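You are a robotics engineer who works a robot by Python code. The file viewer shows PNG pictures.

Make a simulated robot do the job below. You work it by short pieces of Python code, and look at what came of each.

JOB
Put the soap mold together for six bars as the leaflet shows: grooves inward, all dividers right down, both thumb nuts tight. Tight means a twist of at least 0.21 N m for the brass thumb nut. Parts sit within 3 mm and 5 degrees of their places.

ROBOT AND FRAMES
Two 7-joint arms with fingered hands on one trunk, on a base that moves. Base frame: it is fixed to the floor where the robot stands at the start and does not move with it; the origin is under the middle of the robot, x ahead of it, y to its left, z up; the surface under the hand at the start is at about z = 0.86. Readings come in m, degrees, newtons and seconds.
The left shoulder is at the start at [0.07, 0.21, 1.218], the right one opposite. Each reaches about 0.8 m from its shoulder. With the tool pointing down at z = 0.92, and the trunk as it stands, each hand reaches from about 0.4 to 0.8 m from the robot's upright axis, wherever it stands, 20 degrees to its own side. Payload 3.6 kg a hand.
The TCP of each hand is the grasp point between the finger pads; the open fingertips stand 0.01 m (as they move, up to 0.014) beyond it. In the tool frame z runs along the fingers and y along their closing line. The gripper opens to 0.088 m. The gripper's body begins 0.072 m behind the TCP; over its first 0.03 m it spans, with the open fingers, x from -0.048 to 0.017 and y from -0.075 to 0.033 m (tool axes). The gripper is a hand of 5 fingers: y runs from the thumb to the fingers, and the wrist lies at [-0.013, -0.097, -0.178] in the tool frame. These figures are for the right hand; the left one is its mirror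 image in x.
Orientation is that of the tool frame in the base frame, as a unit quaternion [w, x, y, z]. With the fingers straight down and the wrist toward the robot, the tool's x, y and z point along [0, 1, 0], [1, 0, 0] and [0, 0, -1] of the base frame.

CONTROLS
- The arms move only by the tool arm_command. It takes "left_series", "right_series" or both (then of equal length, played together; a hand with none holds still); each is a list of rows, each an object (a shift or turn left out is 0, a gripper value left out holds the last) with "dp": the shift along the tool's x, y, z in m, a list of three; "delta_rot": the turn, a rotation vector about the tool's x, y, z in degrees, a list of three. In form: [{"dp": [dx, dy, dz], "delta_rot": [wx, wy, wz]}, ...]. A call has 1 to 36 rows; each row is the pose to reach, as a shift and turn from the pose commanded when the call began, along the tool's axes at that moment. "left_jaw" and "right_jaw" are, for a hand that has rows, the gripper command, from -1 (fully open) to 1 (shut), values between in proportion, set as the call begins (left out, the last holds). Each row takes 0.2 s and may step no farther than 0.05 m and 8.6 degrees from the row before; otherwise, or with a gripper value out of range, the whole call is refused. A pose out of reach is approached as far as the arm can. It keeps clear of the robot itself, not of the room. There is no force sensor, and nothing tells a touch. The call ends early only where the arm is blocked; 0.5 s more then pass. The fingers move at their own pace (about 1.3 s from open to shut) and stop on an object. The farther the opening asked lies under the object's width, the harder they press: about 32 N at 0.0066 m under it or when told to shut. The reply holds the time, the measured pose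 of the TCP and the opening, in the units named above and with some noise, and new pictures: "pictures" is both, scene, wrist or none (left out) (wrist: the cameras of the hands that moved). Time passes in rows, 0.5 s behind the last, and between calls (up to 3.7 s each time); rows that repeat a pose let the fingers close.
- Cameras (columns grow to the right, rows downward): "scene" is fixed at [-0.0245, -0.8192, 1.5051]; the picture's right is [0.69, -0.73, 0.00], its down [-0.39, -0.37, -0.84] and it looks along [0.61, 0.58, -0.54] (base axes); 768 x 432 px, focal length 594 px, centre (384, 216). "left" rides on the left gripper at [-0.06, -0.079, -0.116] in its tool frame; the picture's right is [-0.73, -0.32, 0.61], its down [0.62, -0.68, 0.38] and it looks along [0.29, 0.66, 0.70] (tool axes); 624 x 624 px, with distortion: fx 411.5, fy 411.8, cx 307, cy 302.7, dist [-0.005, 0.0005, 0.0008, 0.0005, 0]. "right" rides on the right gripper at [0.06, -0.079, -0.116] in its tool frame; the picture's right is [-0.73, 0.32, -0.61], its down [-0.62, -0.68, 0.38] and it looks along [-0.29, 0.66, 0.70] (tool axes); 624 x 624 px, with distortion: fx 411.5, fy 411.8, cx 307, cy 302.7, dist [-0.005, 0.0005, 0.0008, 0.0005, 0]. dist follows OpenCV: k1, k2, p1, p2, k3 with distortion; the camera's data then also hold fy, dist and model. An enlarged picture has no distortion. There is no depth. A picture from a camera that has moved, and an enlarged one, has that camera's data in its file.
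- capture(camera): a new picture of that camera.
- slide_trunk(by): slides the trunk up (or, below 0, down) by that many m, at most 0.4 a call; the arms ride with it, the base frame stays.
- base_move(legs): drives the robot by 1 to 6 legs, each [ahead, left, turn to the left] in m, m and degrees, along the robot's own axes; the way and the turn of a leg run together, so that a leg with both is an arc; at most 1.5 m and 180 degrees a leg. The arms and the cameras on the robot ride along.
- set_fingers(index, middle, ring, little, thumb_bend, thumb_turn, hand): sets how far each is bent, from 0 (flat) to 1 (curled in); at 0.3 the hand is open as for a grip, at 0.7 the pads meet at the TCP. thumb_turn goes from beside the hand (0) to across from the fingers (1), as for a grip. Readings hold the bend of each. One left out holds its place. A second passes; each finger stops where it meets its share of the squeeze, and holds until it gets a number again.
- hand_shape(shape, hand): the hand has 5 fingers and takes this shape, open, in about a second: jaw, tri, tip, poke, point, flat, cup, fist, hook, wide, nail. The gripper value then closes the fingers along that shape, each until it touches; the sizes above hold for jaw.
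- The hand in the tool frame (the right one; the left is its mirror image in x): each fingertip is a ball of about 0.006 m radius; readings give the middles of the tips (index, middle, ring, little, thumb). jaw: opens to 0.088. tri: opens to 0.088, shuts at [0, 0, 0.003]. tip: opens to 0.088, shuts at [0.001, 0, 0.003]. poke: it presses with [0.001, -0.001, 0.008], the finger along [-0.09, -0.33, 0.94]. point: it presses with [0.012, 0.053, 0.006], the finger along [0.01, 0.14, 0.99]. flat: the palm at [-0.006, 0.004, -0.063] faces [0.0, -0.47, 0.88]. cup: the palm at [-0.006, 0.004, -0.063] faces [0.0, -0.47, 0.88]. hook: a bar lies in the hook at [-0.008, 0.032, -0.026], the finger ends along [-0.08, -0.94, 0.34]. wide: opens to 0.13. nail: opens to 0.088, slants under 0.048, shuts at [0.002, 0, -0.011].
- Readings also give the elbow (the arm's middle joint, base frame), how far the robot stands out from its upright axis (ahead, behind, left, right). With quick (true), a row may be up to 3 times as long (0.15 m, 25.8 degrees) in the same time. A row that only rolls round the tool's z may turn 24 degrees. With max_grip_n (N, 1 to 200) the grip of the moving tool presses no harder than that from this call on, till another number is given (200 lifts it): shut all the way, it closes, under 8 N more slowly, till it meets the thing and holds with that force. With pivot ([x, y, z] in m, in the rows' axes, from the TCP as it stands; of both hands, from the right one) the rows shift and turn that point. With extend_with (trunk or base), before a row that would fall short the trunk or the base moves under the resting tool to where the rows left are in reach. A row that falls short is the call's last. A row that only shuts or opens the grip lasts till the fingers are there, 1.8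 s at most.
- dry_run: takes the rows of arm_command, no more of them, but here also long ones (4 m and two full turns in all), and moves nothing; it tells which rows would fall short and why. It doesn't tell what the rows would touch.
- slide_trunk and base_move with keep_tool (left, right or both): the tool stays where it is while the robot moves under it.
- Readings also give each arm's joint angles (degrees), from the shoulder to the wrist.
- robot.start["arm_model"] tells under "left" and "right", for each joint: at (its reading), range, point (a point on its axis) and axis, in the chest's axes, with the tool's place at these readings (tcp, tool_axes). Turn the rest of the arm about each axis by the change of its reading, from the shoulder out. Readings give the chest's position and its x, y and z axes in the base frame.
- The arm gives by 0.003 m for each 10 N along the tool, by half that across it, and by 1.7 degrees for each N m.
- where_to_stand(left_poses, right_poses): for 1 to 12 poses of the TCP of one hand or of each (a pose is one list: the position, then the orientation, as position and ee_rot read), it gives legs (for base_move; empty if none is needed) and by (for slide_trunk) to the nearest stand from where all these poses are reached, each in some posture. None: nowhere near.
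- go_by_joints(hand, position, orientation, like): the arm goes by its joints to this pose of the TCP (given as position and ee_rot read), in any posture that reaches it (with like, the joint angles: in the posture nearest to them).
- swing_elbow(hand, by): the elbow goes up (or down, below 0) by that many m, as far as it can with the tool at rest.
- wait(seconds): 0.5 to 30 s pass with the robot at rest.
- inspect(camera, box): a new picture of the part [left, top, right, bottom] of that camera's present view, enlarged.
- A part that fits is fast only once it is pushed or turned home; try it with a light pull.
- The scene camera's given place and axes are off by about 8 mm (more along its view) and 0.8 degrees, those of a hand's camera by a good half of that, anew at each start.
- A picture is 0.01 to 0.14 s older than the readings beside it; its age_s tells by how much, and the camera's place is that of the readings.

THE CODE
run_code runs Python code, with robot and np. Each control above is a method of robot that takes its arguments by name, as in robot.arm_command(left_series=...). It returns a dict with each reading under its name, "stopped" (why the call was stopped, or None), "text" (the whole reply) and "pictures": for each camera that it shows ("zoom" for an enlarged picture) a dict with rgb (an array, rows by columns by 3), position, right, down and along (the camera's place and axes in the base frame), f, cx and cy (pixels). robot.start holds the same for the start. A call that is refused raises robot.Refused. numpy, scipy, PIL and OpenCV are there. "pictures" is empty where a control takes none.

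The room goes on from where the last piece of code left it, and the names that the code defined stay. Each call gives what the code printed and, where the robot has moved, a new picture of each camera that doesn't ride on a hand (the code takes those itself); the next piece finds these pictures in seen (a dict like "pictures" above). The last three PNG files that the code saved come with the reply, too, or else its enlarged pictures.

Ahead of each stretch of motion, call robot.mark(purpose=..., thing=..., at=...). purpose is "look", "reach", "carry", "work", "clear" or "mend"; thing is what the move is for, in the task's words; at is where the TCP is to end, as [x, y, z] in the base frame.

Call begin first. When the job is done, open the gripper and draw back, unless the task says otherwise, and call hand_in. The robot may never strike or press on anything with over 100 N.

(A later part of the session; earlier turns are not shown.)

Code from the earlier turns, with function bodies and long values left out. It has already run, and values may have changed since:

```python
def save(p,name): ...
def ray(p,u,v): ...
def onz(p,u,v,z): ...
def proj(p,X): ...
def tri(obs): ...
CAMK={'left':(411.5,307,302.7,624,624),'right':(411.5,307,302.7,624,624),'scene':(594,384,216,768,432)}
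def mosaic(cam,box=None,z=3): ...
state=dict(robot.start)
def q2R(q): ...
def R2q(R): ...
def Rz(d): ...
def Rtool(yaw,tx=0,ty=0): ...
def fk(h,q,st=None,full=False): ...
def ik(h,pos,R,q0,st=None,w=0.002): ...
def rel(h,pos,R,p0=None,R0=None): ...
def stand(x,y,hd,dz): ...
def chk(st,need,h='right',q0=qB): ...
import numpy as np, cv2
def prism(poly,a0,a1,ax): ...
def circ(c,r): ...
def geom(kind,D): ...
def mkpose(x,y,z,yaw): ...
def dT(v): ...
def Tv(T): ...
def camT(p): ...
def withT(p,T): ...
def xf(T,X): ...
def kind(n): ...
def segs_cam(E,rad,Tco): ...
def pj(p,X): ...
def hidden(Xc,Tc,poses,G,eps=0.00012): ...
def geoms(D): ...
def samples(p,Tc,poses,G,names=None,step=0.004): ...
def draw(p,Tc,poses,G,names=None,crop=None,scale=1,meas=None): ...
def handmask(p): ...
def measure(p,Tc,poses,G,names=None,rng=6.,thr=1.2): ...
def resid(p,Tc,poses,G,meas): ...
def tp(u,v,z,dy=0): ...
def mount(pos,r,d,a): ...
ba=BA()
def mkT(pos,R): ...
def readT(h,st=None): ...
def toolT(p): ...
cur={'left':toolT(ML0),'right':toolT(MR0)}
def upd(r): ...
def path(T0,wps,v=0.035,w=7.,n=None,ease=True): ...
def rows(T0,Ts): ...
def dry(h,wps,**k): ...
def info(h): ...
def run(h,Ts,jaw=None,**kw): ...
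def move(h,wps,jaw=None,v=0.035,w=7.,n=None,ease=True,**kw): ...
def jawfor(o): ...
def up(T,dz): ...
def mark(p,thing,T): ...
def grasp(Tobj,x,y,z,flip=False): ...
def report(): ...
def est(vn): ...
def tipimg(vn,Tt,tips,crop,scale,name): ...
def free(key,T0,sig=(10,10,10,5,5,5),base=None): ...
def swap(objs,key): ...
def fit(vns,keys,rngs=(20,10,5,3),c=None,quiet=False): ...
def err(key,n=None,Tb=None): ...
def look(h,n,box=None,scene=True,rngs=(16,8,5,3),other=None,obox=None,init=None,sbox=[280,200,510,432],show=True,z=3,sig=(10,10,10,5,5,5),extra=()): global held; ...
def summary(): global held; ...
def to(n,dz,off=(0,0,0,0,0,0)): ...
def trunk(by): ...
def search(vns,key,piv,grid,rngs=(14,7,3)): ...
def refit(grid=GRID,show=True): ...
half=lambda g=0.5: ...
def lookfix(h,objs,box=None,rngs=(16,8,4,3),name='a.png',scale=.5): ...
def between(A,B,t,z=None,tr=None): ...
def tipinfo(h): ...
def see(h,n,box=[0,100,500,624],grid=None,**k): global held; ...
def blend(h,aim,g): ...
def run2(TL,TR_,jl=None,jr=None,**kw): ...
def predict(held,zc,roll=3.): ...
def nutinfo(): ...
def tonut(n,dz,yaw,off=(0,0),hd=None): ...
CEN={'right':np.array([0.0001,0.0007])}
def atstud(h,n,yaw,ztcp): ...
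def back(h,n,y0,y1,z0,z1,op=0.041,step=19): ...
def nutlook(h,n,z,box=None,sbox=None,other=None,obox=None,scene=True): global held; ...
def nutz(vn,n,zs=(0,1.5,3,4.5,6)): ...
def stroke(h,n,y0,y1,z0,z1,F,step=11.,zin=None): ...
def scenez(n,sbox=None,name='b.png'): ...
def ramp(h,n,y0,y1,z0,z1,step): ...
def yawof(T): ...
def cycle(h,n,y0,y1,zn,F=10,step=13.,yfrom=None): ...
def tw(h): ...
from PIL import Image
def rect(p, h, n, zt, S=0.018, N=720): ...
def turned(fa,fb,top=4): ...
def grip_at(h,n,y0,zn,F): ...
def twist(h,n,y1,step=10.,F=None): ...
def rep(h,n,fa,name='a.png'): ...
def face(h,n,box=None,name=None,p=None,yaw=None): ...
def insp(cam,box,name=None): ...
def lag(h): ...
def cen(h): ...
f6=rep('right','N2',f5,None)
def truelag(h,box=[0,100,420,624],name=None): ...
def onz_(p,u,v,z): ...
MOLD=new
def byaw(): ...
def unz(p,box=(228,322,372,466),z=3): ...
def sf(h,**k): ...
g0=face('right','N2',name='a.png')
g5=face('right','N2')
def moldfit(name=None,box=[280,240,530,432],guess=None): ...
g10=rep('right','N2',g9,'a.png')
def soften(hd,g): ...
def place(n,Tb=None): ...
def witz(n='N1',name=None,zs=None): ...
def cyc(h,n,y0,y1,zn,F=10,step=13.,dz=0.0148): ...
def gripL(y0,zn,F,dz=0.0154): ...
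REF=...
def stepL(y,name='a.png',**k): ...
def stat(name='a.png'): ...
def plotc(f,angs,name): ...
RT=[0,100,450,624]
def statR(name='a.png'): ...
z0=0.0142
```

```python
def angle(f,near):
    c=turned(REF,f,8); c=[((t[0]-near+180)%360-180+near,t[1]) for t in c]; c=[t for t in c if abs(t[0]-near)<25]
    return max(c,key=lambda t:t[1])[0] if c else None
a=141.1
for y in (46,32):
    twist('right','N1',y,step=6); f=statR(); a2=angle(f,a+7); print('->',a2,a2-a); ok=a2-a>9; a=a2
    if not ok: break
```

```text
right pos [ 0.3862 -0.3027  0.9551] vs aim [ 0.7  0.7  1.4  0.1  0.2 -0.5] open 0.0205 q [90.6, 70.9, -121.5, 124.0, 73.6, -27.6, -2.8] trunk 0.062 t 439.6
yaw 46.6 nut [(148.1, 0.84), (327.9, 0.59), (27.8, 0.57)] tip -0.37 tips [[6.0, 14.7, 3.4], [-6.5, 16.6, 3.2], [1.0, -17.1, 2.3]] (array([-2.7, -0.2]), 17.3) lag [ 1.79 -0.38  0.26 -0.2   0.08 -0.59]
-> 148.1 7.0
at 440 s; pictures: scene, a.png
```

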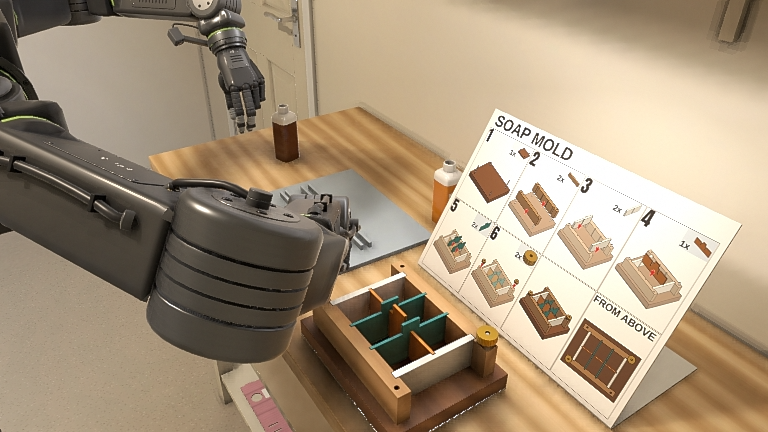

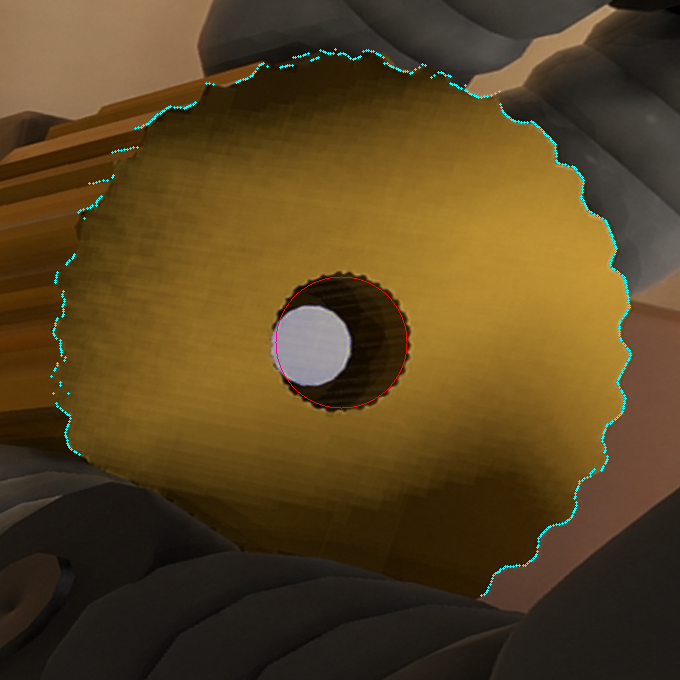

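```python
twist('right','N1',32,step=6); f=statR(); a2=angle(f,a+7); print('->',a2,a2-a); a=a2; insp('right',[180,260,400,480],'b.png');
```

```text
right pos [ 0.3859 -0.3025  0.9552] vs aim [ 1.1  0.5  1.3 -0.4  0.2 -0.4] open 0.0201 q [84.0, 72.8, -115.6, 128.8, 49.3, -32.4, 29.0] trunk 0.062 t 440.7
yaw 32.4 nut [(152.2, 0.84), (-27.8, 0.6), (188.3, 0.6)] tip -0.33 tips [[7.9, 15.4, 3.0], [-7.2, 17.0, 3.2], [-1.5, -16.7, 1.9]] (array([-1.3,  0.7]), 17.4) lag [ 1.62 -0.58  0.34 -0.38  0.07 -0.5 ]
-> 152.2 4.099999999999994
at 441 s; pictures: scene, a.png, b.png
```

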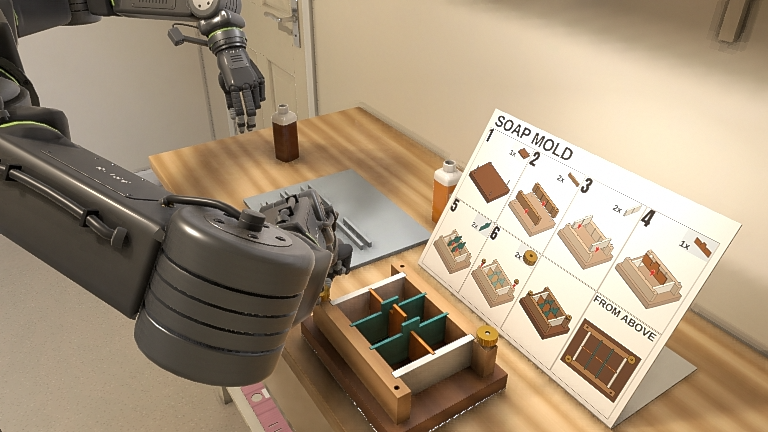

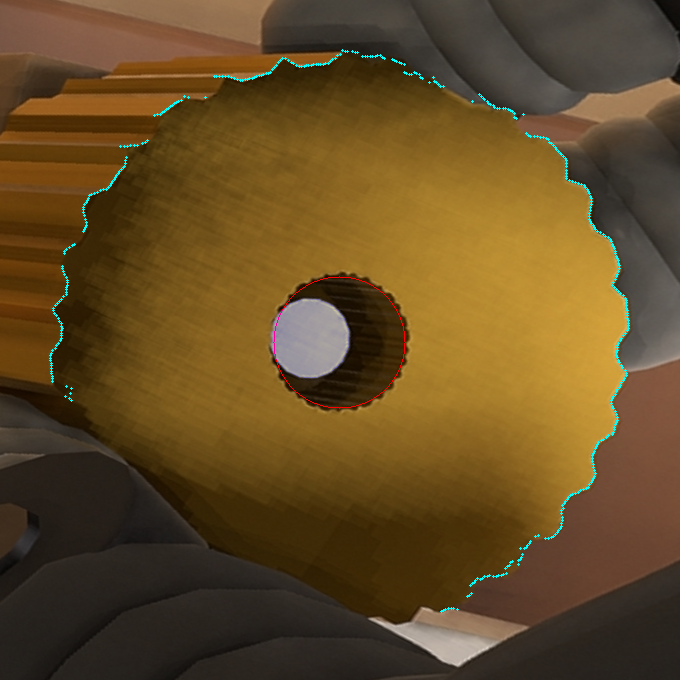

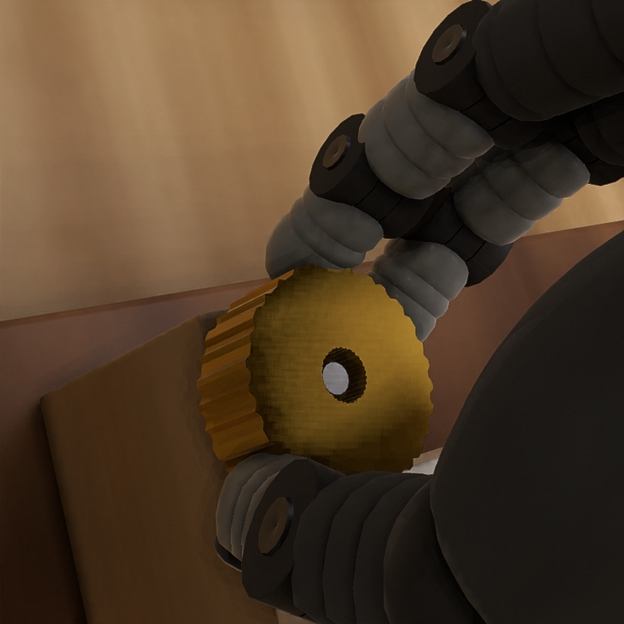

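```python
m12=f
ims=[]
for nm in ('m5','m6','m1','m9','m10','m12'):
    I=unz(globals()[nm]['p']); I=np.clip(255*(I/255.)**0.6,0,255).astype(np.uint8); cv2.putText(I,nm,(5,25),0,0.9,(0,255,255),2)
    for g in range(0,432,54): I[g,::4]=(0,255,255); I[::4,g]=(0,255,255)
    ims.append(I)
Image.fromarray(np.vstack([np.hstack(ims[i:i+3]) for i in (0,3)])).save('a.png')
p=insp('left',[265,130,335,200]); I=np.clip(255*(p['rgb']/255.)**0.6,0,255).astype(np.uint8); Image.fromarray(I).save('b.png')
```

```text
at 441 s; pictures: a.png, b.png
```

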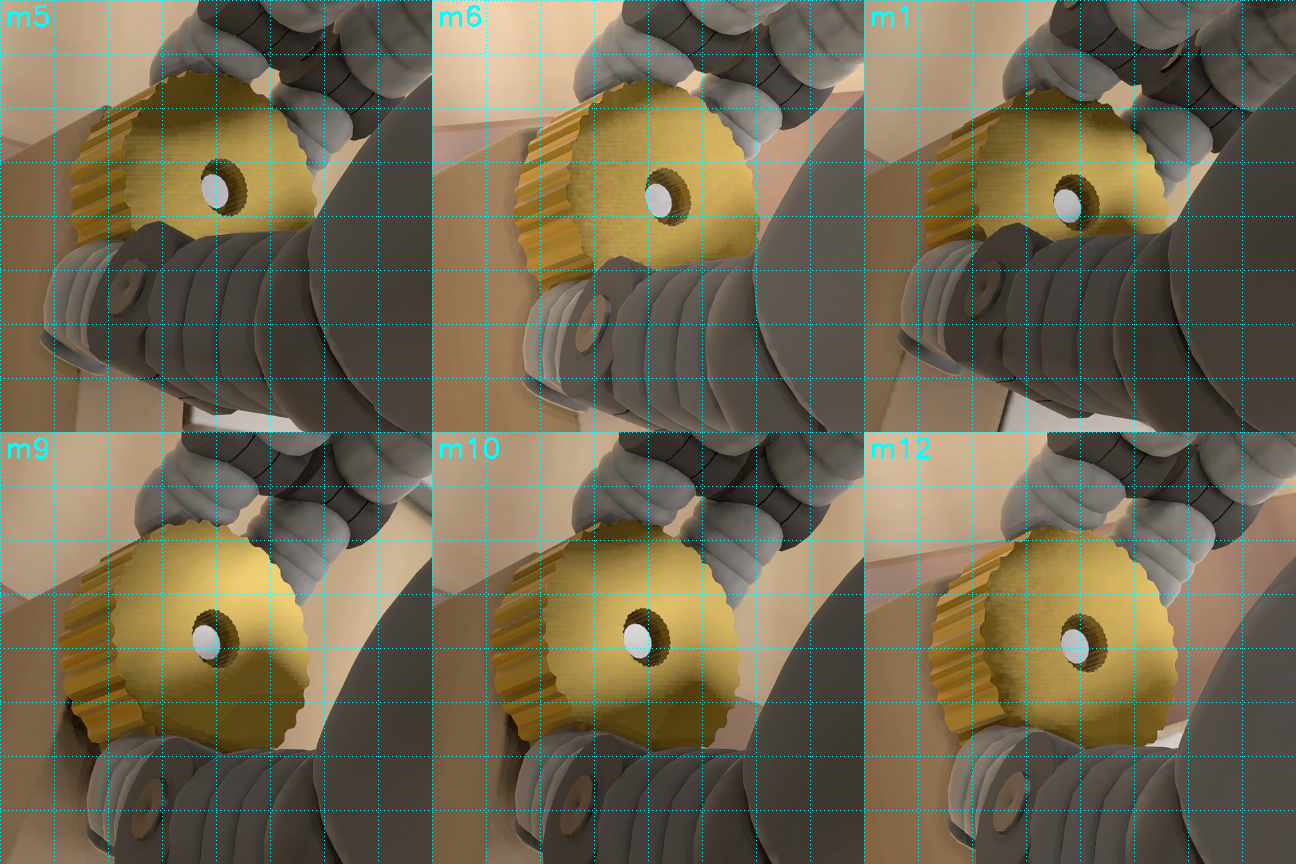

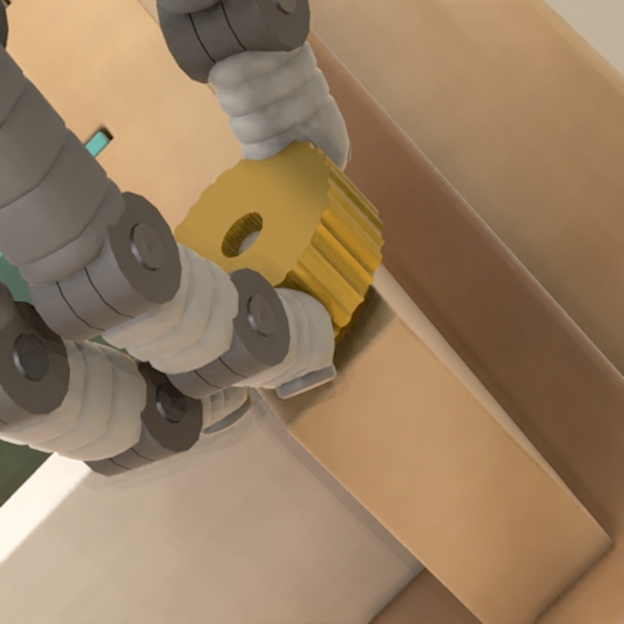

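```python
run('right',[cur['right']]*3+ramp('right','N1',32,18,z0,z0,5),jaw=1,max_grip_n=19); m13=statR(); a2=angle(m13,a+7); print('->',a2,a2-a); a=a2
def strip(fs,name):
    ims=[]
    for f in fs:
        I=unz(f['p']); I=np.clip(255*(I/255.)**0.6,0,255).astype(np.uint8)
        for g in range(0,432,54): I[g,::4]=(0,255,255); I[::4,g]=(0,255,255)
        ims.append(I)
    Image.fromarray(np.hstack(ims)).save(name)
strip([m12,m13],'b.png')
```

```text
right pos [ 0.3857 -0.3028  0.9554] vs aim [ 0.8  0.1  1.2 -0.1  0.2 -0.5] open 0.0176 q [77.7, 72.7, -110.1, 132.7, 33.9, -42.0, 52.7] trunk 0.063 t 442.4
yaw 18.5 nut [(159.7, 0.74), (75.7, 0.46), (39.6, 0.46)] tip -0.39 tips [[8.9, 14.6, 2.4], [-7.2, 17.0, 3.2], [-1.3, -15.1, 2.2]] (array([-1.3,  1.5]), 16.6) lag [ 1.52 -1.12 -0.36 -0.41  0.22 -0.64]
-> 159.7 7.5
at 442 s; pictures: scene, a.png, b.png
```

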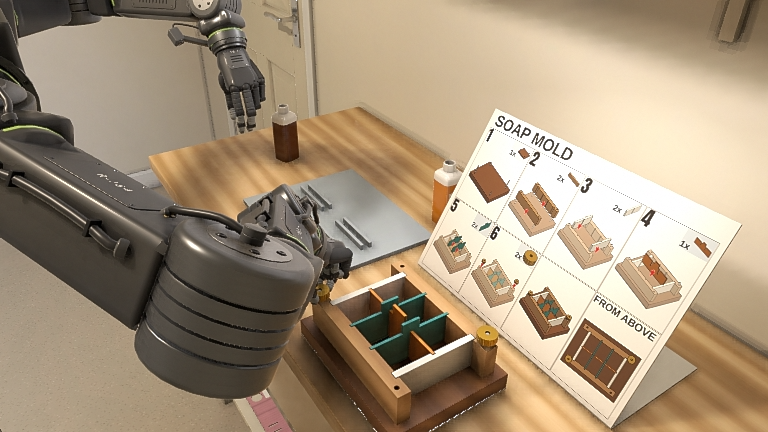

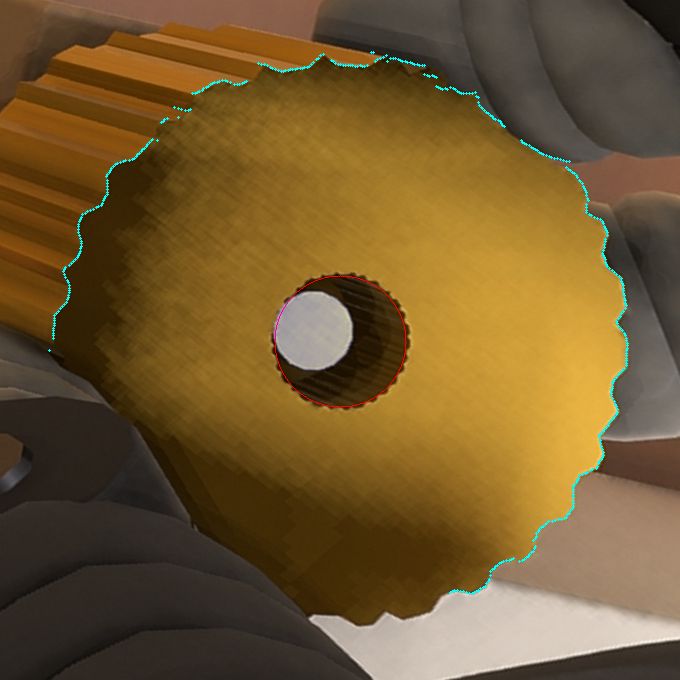

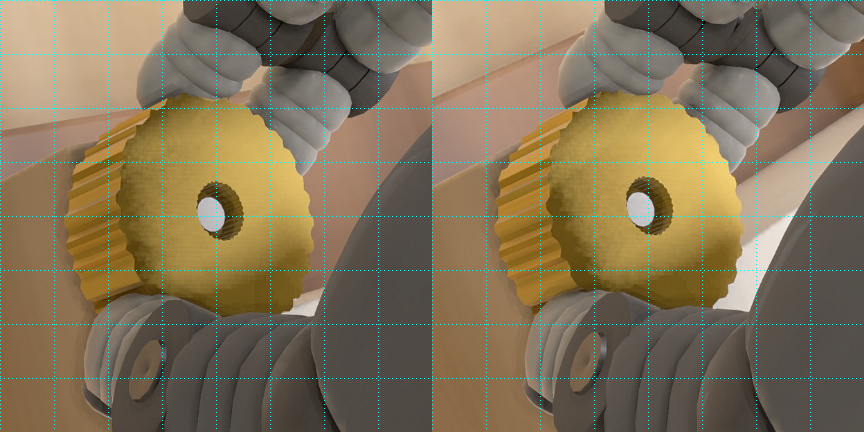

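```python
print(robot.dry_run(right_series=rows(cur['right'],ramp('right','N1',18,4,z0,z0,5)))['text'].split('\n')[0][:200])
run('right',[cur['right']]*2+ramp('right','N1',18,4,z0,z0,5),jaw=1,max_grip_n=21); m14=statR(); a2=angle(m14,a+7); print('->',a2,a2-a); a=a2
strip([m12,m13,m14],'b.png')
```

```text
every row is in reach
right pos [ 0.3863 -0.3031  0.9554] vs aim [ 0.3  0.7  1.2 -0.3  0.4 -0.6] open 0.0165 q [73.1, 70.6, -106.3, 135.4, 25.2, -53.8, 70.9] trunk 0.063 t 443.9
yaw 4.7 nut [(169.9, 0.83), (-10.4, 0.61), (229.7, 0.55)] tip -0.43 tips [[8.9, 14.6, 2.4], [-6.4, 15.7, 2.8], [-1.3, -15.1, 2.2]] (array([0.2, 1. ]), 16.1) lag [ 0.89 -0.21  0.41 -0.37 -0.01 -0.67]
-> 169.9 10.200000000000017
at 444 s; pictures: scene, a.png, b.png
```

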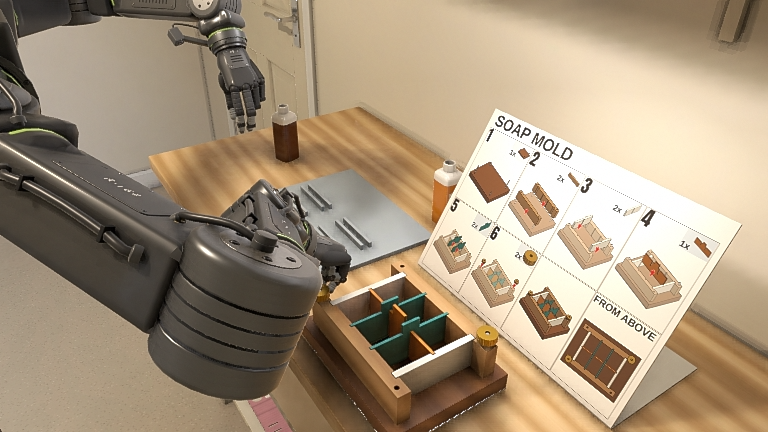

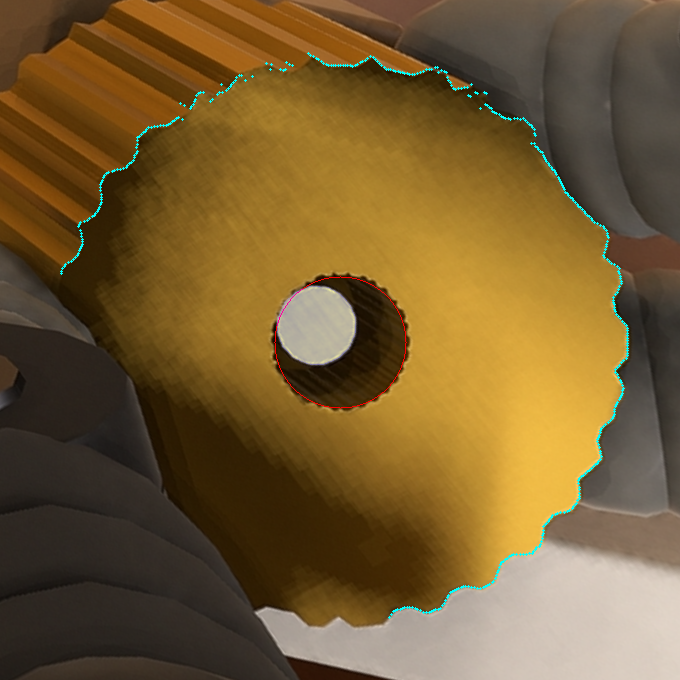

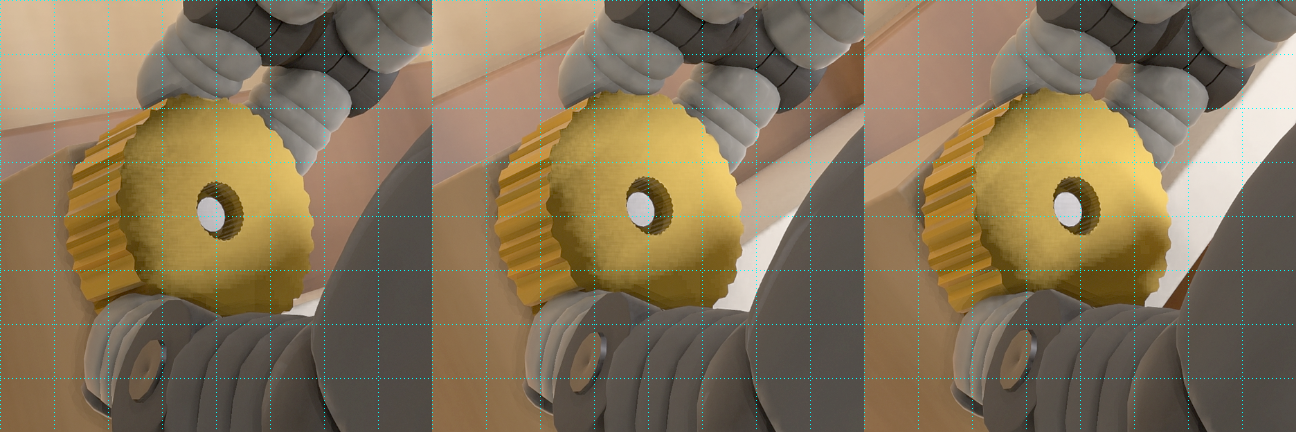

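```python
print(robot.dry_run(right_series=rows(cur['right'],ramp('right','N1',4,-10,z0,z0,5)))['text'].split('\n')[0][:200])
twist('right','N1',-10,step=5); m15=statR(); a2=angle(m15,a+7); print('->',a2,a2-a); a=a2
strip([m13,m14,m15],'b.png')
```

```text
every row is in reach
right pos [ 0.3914 -0.3029  0.9552] vs aim [ 1.4  5.8  1.3  0.   0.2 -0. ] open 0.0118 q [69.8, 66.3, -103.3, 137.0, 21.8, -68.0, 86.2] trunk 0.064 t 445.0
yaw -9.9 nut [(174.9, 0.91), (235.0, 0.7), (-4.3, 0.67)] tip 0.74 tips [[5.5, 7.9, 0.3], [-8.8, 9.6, 1.3], [12.8, 6.4, -6.2]] (array([ -16.9, -119.8]), 129.6) lag [-1.44  6.19 -0.62 -0.16  0.18 -0.47]
-> 174.9 5.0
at 446 s; pictures: scene, a.png, b.png
```

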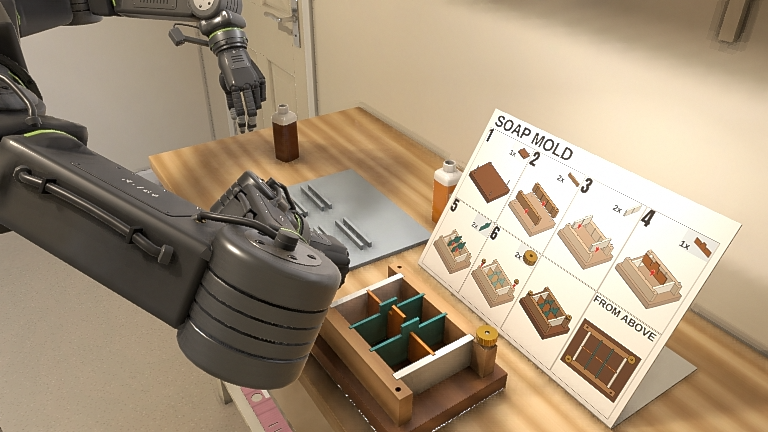

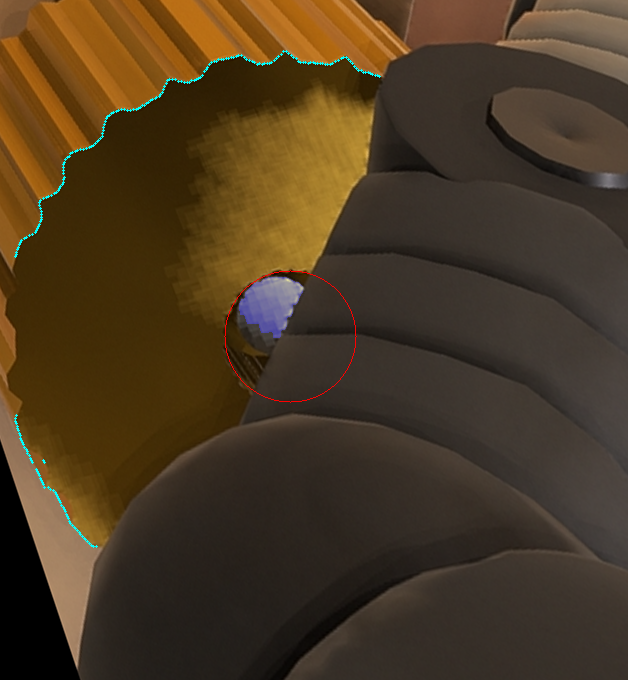

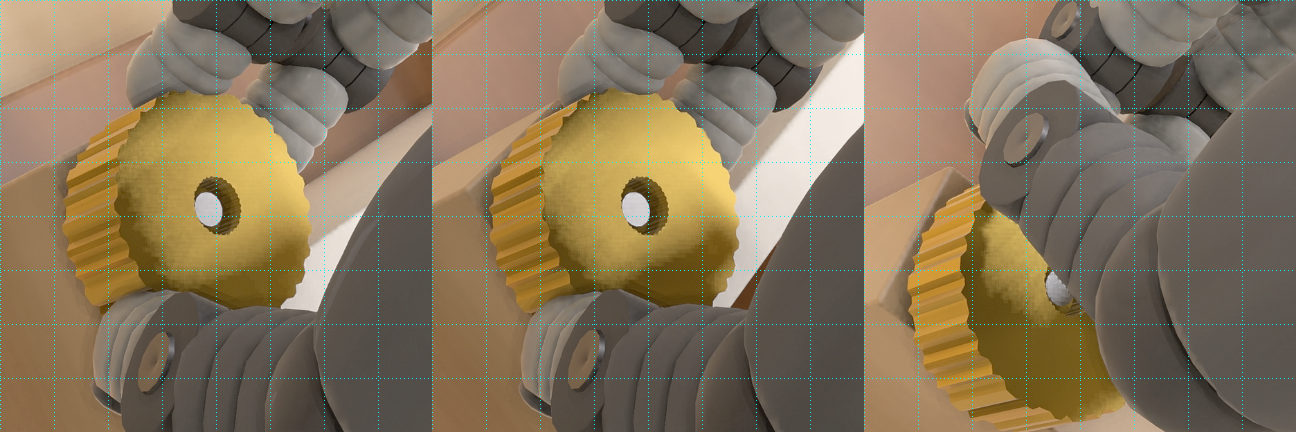

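```python
Bprev=ba.pose('B@m').copy()
moldfit('b.png',guess=Bprev@dT([-2,0,0,0,0,1])); print('moved',Tv(np.linalg.inv(Bprev)@ba.pose('B@m')).round(2),'mold ccw',byaw()+14.23)
f=face('right','N1',box=[228,340,372,484],name='a.png'); print(turned(REF,f,5),f['n'])
print(truelag('right',RT),lag('right'),xf(np.linalg.inv(readT('right')),place('N1')[:3,3]+[0,0,.0163])*1e3)
insp('left',[265,130,335,200],'c.png');
```

```text
{'S162': (946, 0.57, 0.72)}
mold vs start [ 4.19 -9.65 -0.01 -0.01  0.02  5.47]
moved [-2.73 -1.26 -0.   -0.    0.01  1.35] mold ccw 2.7795968117570506
[(174.4, 0.85), (-17.0, 0.57), (234.7, 0.55), (-5.0, 0.53), (66.7, 0.51)] 373
[ 0.18  4.39 -0.63 -0.48  0.01  0.02] [-1.45  5.32 -0.49 -0.23  0.29  0.01] [ -3.4158 -10.2708  -3.475 ]
at 446 s; pictures: b.png, a.png, c.png
```

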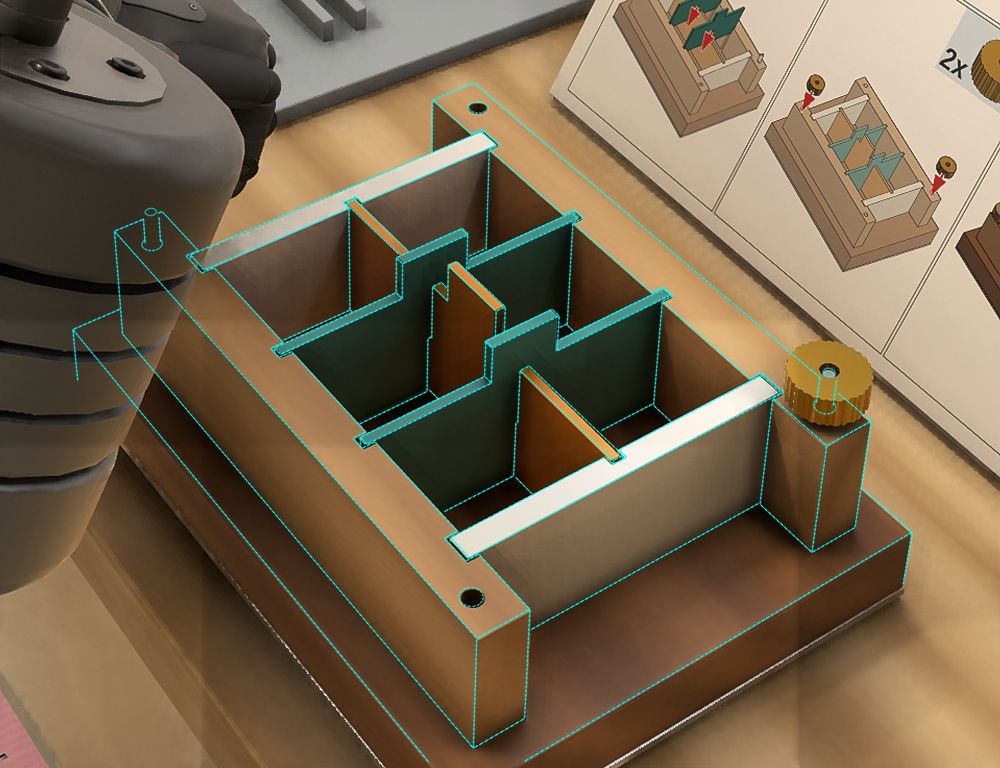

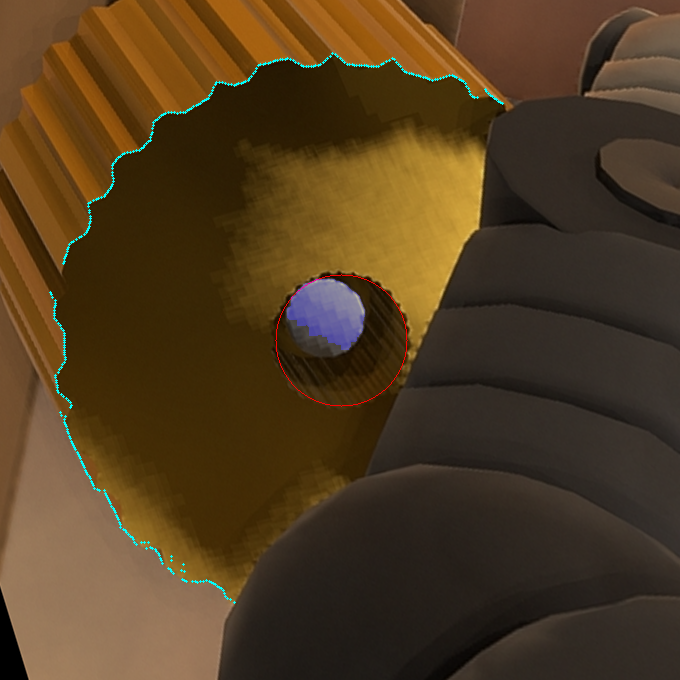

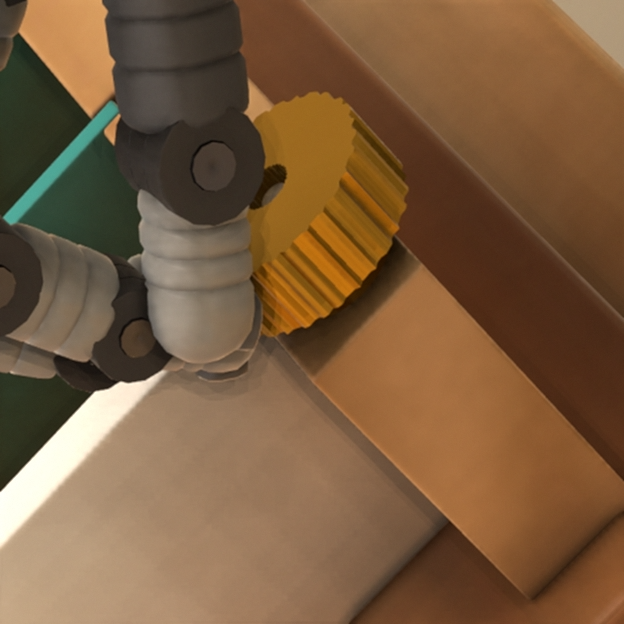

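```python
c0=cur['right'].copy(); Tu=c0@dT([0,9,-27,0,0,0]); mark('clear','near-left thumb nut',Tu)
run('right',[c0@dT([0,5,-1,0,0,0]),c0@dT([0,10,-5,0,0,0]),c0@dT([0,12,-13,0,0,0]),c0@dT([0,11,-22,0,0,0]),Tu])
Bprev=ba.pose('B@m').copy(); moldfit('b.png'); print('moved',Tv(np.linalg.inv(Bprev)@ba.pose('B@m')).round(2),'mold ccw',byaw()+14.23)
def facebox(h,n,half=66):
    p=insp(h,[0,0,624,624]); P=place(n)[:3,3]+[0,0,.0163]-np.array(p['position']); z=P@np.array(p['along']); f,cx,cy,W,H=CAMK[h]
    u,v=cx+f*(P@np.array(p['right']))/z,cy+f*(P@np.array(p['down']))/z; return [int(u-half),int(v-half),int(u+half),int(v+half)]
bx=facebox('right','N1',75); f=face('right','N1',box=bx,name='a.png'); print(bx,turned(REF,f,5),f['n'],f['tip'])
```

```text
right pos [ 0.3943 -0.3049  0.9814] vs aim [-0.1 -0.   2.1  0.1  0.1 -0. ] open 0.0 q [76.7, 67.0, -103.7, 138.8, 28.7, -69.4, 84.1] trunk 0.059 t 447.3
{'S164': (967, 0.54, 0.74)}
mold vs start [ 4.21 -9.64 -0.01 -0.01  0.02  5.47]
moved [ 0.03  0.01 -0.    0.   -0.    0.01] mold ccw 2.7880989959052265
[179, 350, 329, 500] [(174.1, 0.95), (-5.9, 0.67), (138.0, 0.62), (210.0, 0.61), (293.9, 0.61)] 660 -1.0756456005590103
at 447 s; pictures: scene, b.png, a.png
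```

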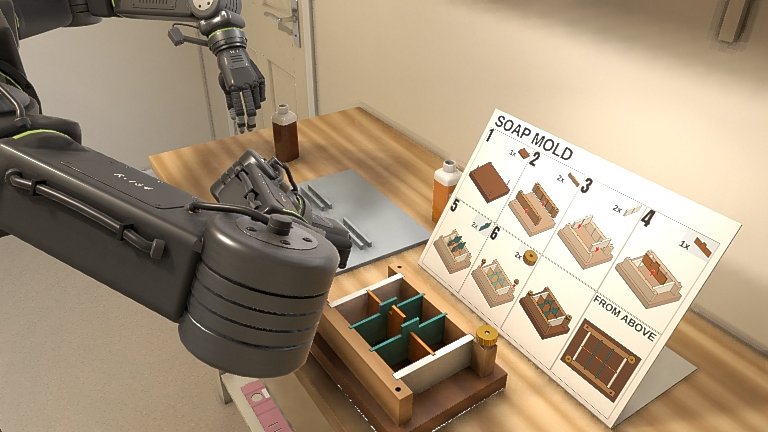

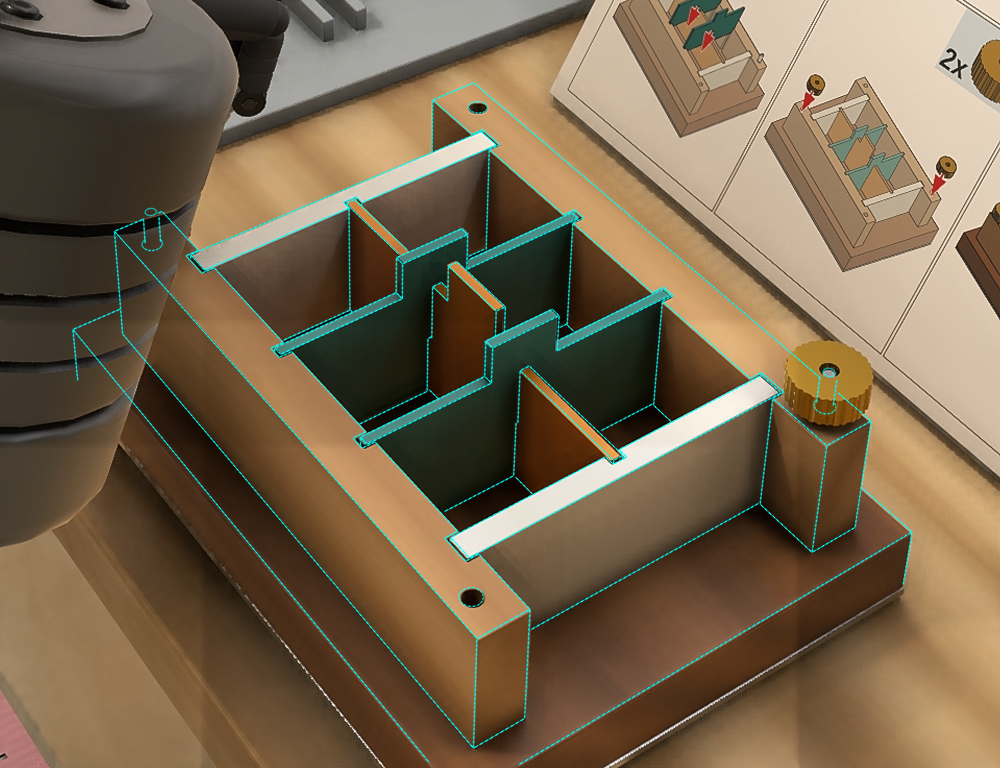

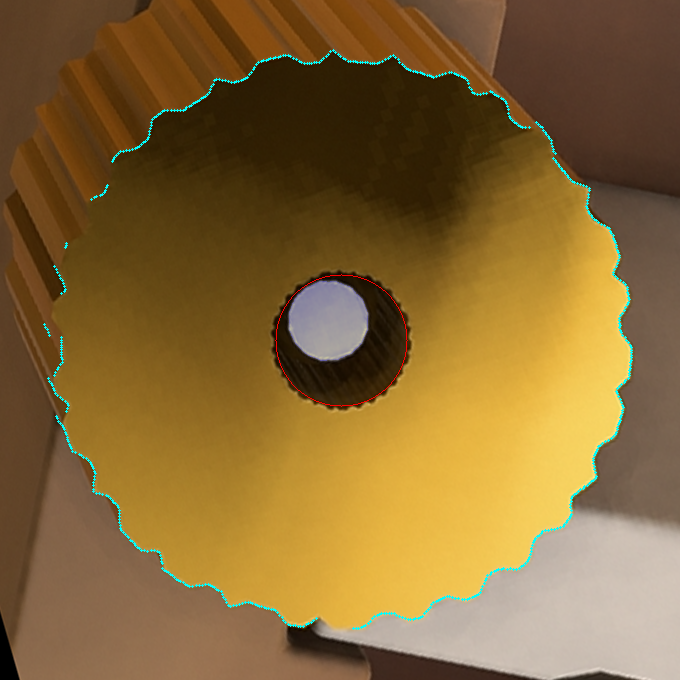

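```python
CEN['right']=[-0.0003,0.0007]; z0=0.0135
H2=atstud('right','N2',-22,0.033); c0=cur['right']
wp=[between(c0,H2,0.2,z=1.0),between(c0,H2,0.85,z=1.0),H2]; dry('right',wp)
mark('reach','far-right thumb nut',H2)
move('right',wp,jaw=jawfor(0.043),v=0.033)
vn=lookfix('right',MOLD,[0,100,450,624],name='a.png'); print(state['right_fingertips'])
```

```text
every row is in reach
right pos [ 0.4831 -0.5259  0.9739] vs aim [-0.3  0.6  1.4 -0.1  0.1 -0.2] open 0.0426 q [78.8, 73.1, -99.3, 99.5, 51.4, -44.4, 55.4] trunk 0.062 t 449.8
{'R165': (251, 0.63, 0.69)}
R165 est vs aim [-0.6   0.02 -0.73 -0.23  0.44 -0.2 ] n [-0.22  1.71 -0.83 -0.06  0.35 -0.07]
[[0.0075, 0.0269, 0.0023], [-0.0069, 0.0275, 0.0028], [-0.0206, -0.0066, -0.047], [-0.0313, -0.0069, -0.0522], [0.0005, -0.0284, 0.0034]]
at 450 s; pictures: scene, a.png
```

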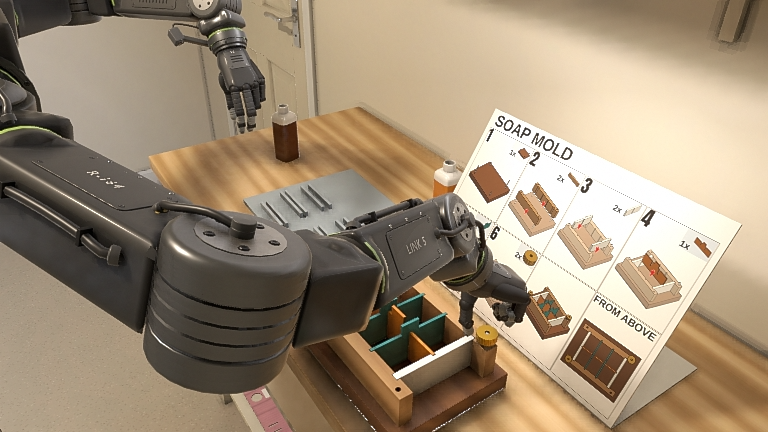

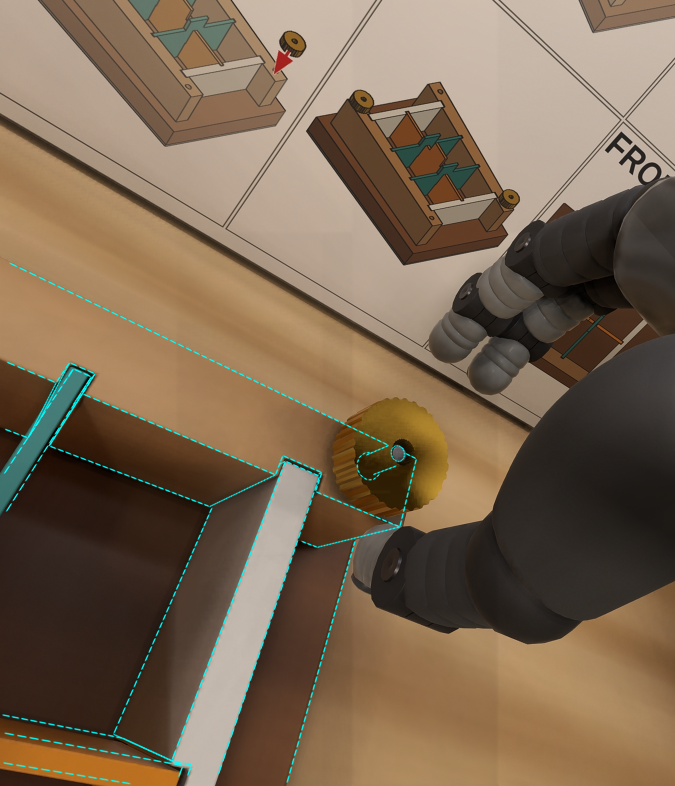

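```python
CEN['right']=[-0.0006,0.0007]
Tg=atstud('right','N2',-22,z0); cur['right']=H2@dT(0.6*Tv(np.linalg.inv(H2)@est(vn))); mark('reach','far-right thumb nut',Tg)
run('right',path(cur['right'],[Tg],0.007,7,None,True))
REF2=dict(prof=np.nanmedian([g0['prof'],g5['prof'],np.roll(g10['prof'],8),np.roll(f6['prof'],-21)],0))
def statF(name='a.png'):
    f=face('right','N2',name=name); t=np.round(np.array(state['right_fingertips'])[[0,1,4]]*1e3,1).tolist(); o=92.4+byaw()+10.82
    print('yaw',round(f['yaw'],1),'nut',[(round(a+o,1),c) for a,c in turned(REF2,f,3)],'tips',t,cen('right'),'open',state['right_opening'],'lag',truelag('right',RT)); return f
n0=statF()
mark('work','far-right thumb nut',atstud('right','N2',-50,z0))
run('right',[cur['right']]*2,jaw=jawfor(0.012),max_grip_n=19); n1=statF()
```

```text
right pos [ 0.483  -0.5253  0.9531] vs aim [-0.   0.3  2.7 -0.2  0.  -0.1] open 0.0426 q [76.1, 71.6, -99.7, 97.6, 48.7, -42.0, 57.7] trunk 0.062 t 451.1
yaw -22.0 nut [(92.7, 0.85), (416.6, 0.51), (128.6, 0.51)] tips [[7.5, 26.9, 2.3], [-6.9, 27.5, 2.8], [0.5, -28.4, 3.4]] (array([-0.8, -0.1]), 28.3) open 0.0426 lag [-0.83  1.55  2.06 -0.09  0.12 -0.2 ]
right pos [ 0.4842 -0.5267  0.9526] vs aim [-0.9  1.9  3.2 -0.2  0.  -0.2] open 0.0189 q [76.1, 71.6, -99.7, 97.5, 48.7, -41.9, 57.6] trunk 0.062 t 452.7
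yaw -21.7 nut [(92.5, 0.84), (128.6, 0.57), (416.3, 0.55)] tips [[7.5, 15.7, 3.0], [-8.0, 15.0, 3.3], [-0.3, -17.0, 1.7]] (array([0.4, 0.1]), 17.1) open 0.0189 lag [-0.73  1.5   2.7  -0.09  0.17 -0.24]
at 453 s; pictures: scene, a.png
```

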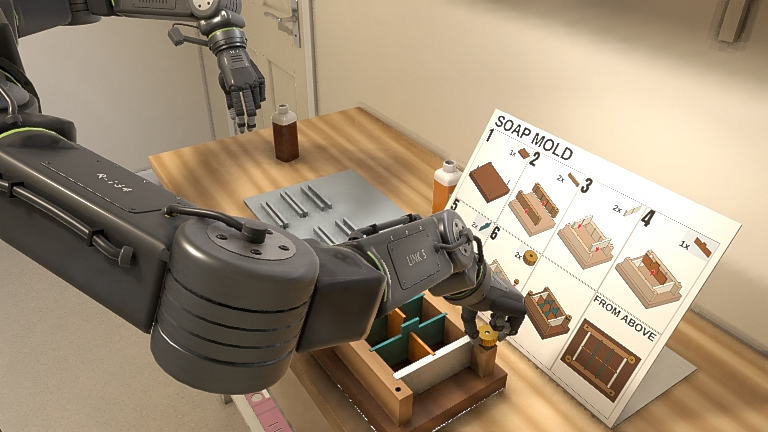

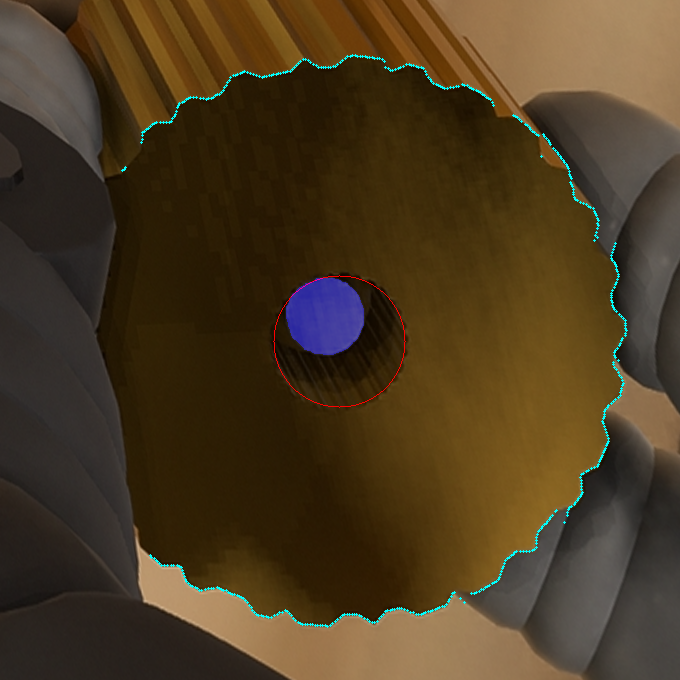

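```python
Ts=[]
for s in (0.3,0.7,1):
    CEN['right']=[-0.0006-0.0008*s,0.0007]; Ts.append(atstud('right','N2',-22-15*s,z0+0.0007*s))
run('right',Ts); n2=statF(); strip([n1,n2],'b.png')
```

```text
right pos [ 0.4847 -0.5234  0.9536] vs aim [ 1.6  0.3  2.9  0.3 -0.1 -0.1] open 0.0186 q [76.9, 68.8, -100.2, 99.2, 42.3, -53.8, 76.9] trunk 0.063 t 453.8
yaw -37.1 nut [(92.9, 0.8), (272.4, 0.6), (392.8, 0.58)] tips [[7.2, 14.5, 3.5], [-6.9, 17.0, 3.4], [-0.3, -17.0, 1.7]] (array([-2.6,  0.2]), 17.3) open 0.0186 lag [0.75 1.32 2.47 0.14 0.12 0.09]
at 454 s; pictures: scene, a.png, b.png
```

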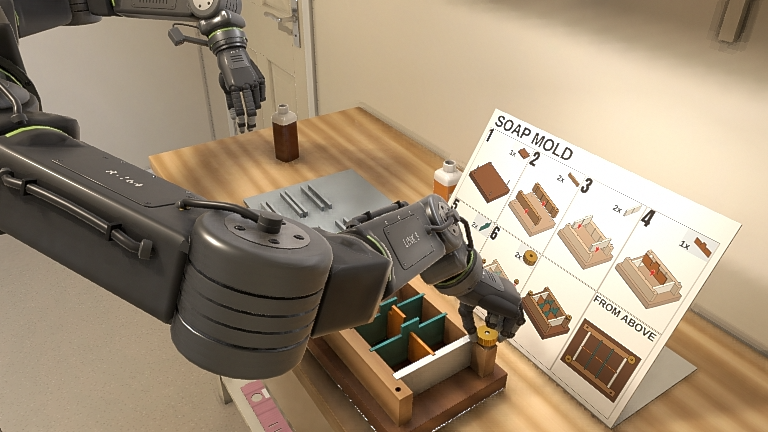

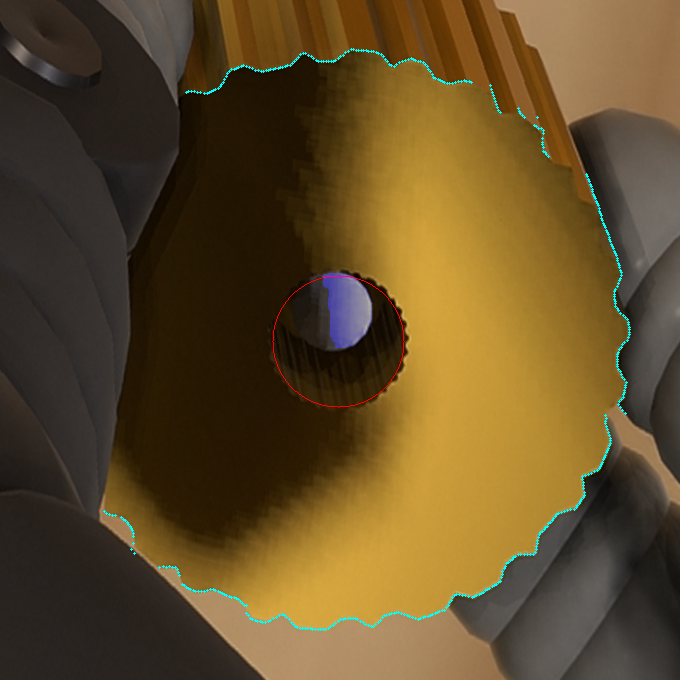

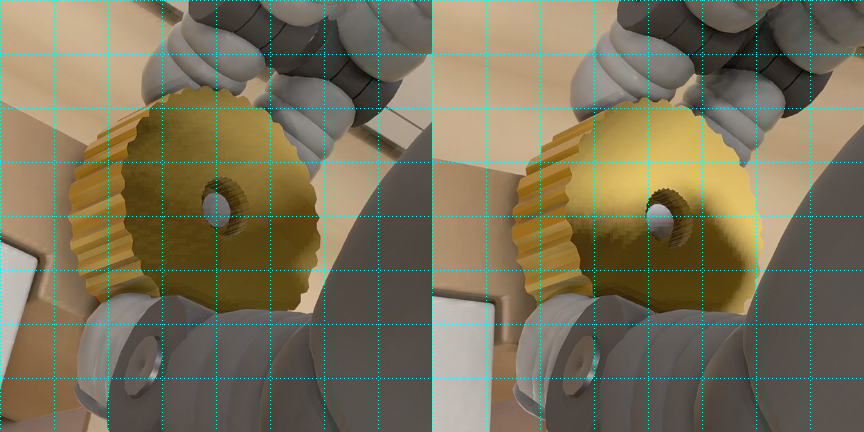

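```python
Ts=[]
for s in (0.3,0.7,1):
    CEN['right']=[-0.0014+0.0024*s,0.0007]; Ts.append(atstud('right','N2',-37-14*s,z0+0.0007))
run('right',Ts); n3=statF(); strip([n1,n2,n3],'b.png')
```

```text
right pos [ 0.4834 -0.5245  0.9542] vs aim [ 2.1 -0.3  2.3  0.1 -0.1 -0.3] open 0.018 q [75.7, 66.2, -98.4, 99.4, 40.4, -64.3, 89.9] trunk 0.061 t 455.0
yaw -50.6 nut [(93.1, 0.91), (272.9, 0.71), (393.2, 0.63)] tips [[7.8, 16.0, 3.2], [-8.5, 16.9, 3.4], [-2.6, -16.2, 2.2]] (array([-1.2,  1.1]), 17.4) open 0.018 lag [ 1.52  0.45  2.73  0.34 -0.14 -0.39]
at 455 s; pictures: scene, a.png, b.png
```

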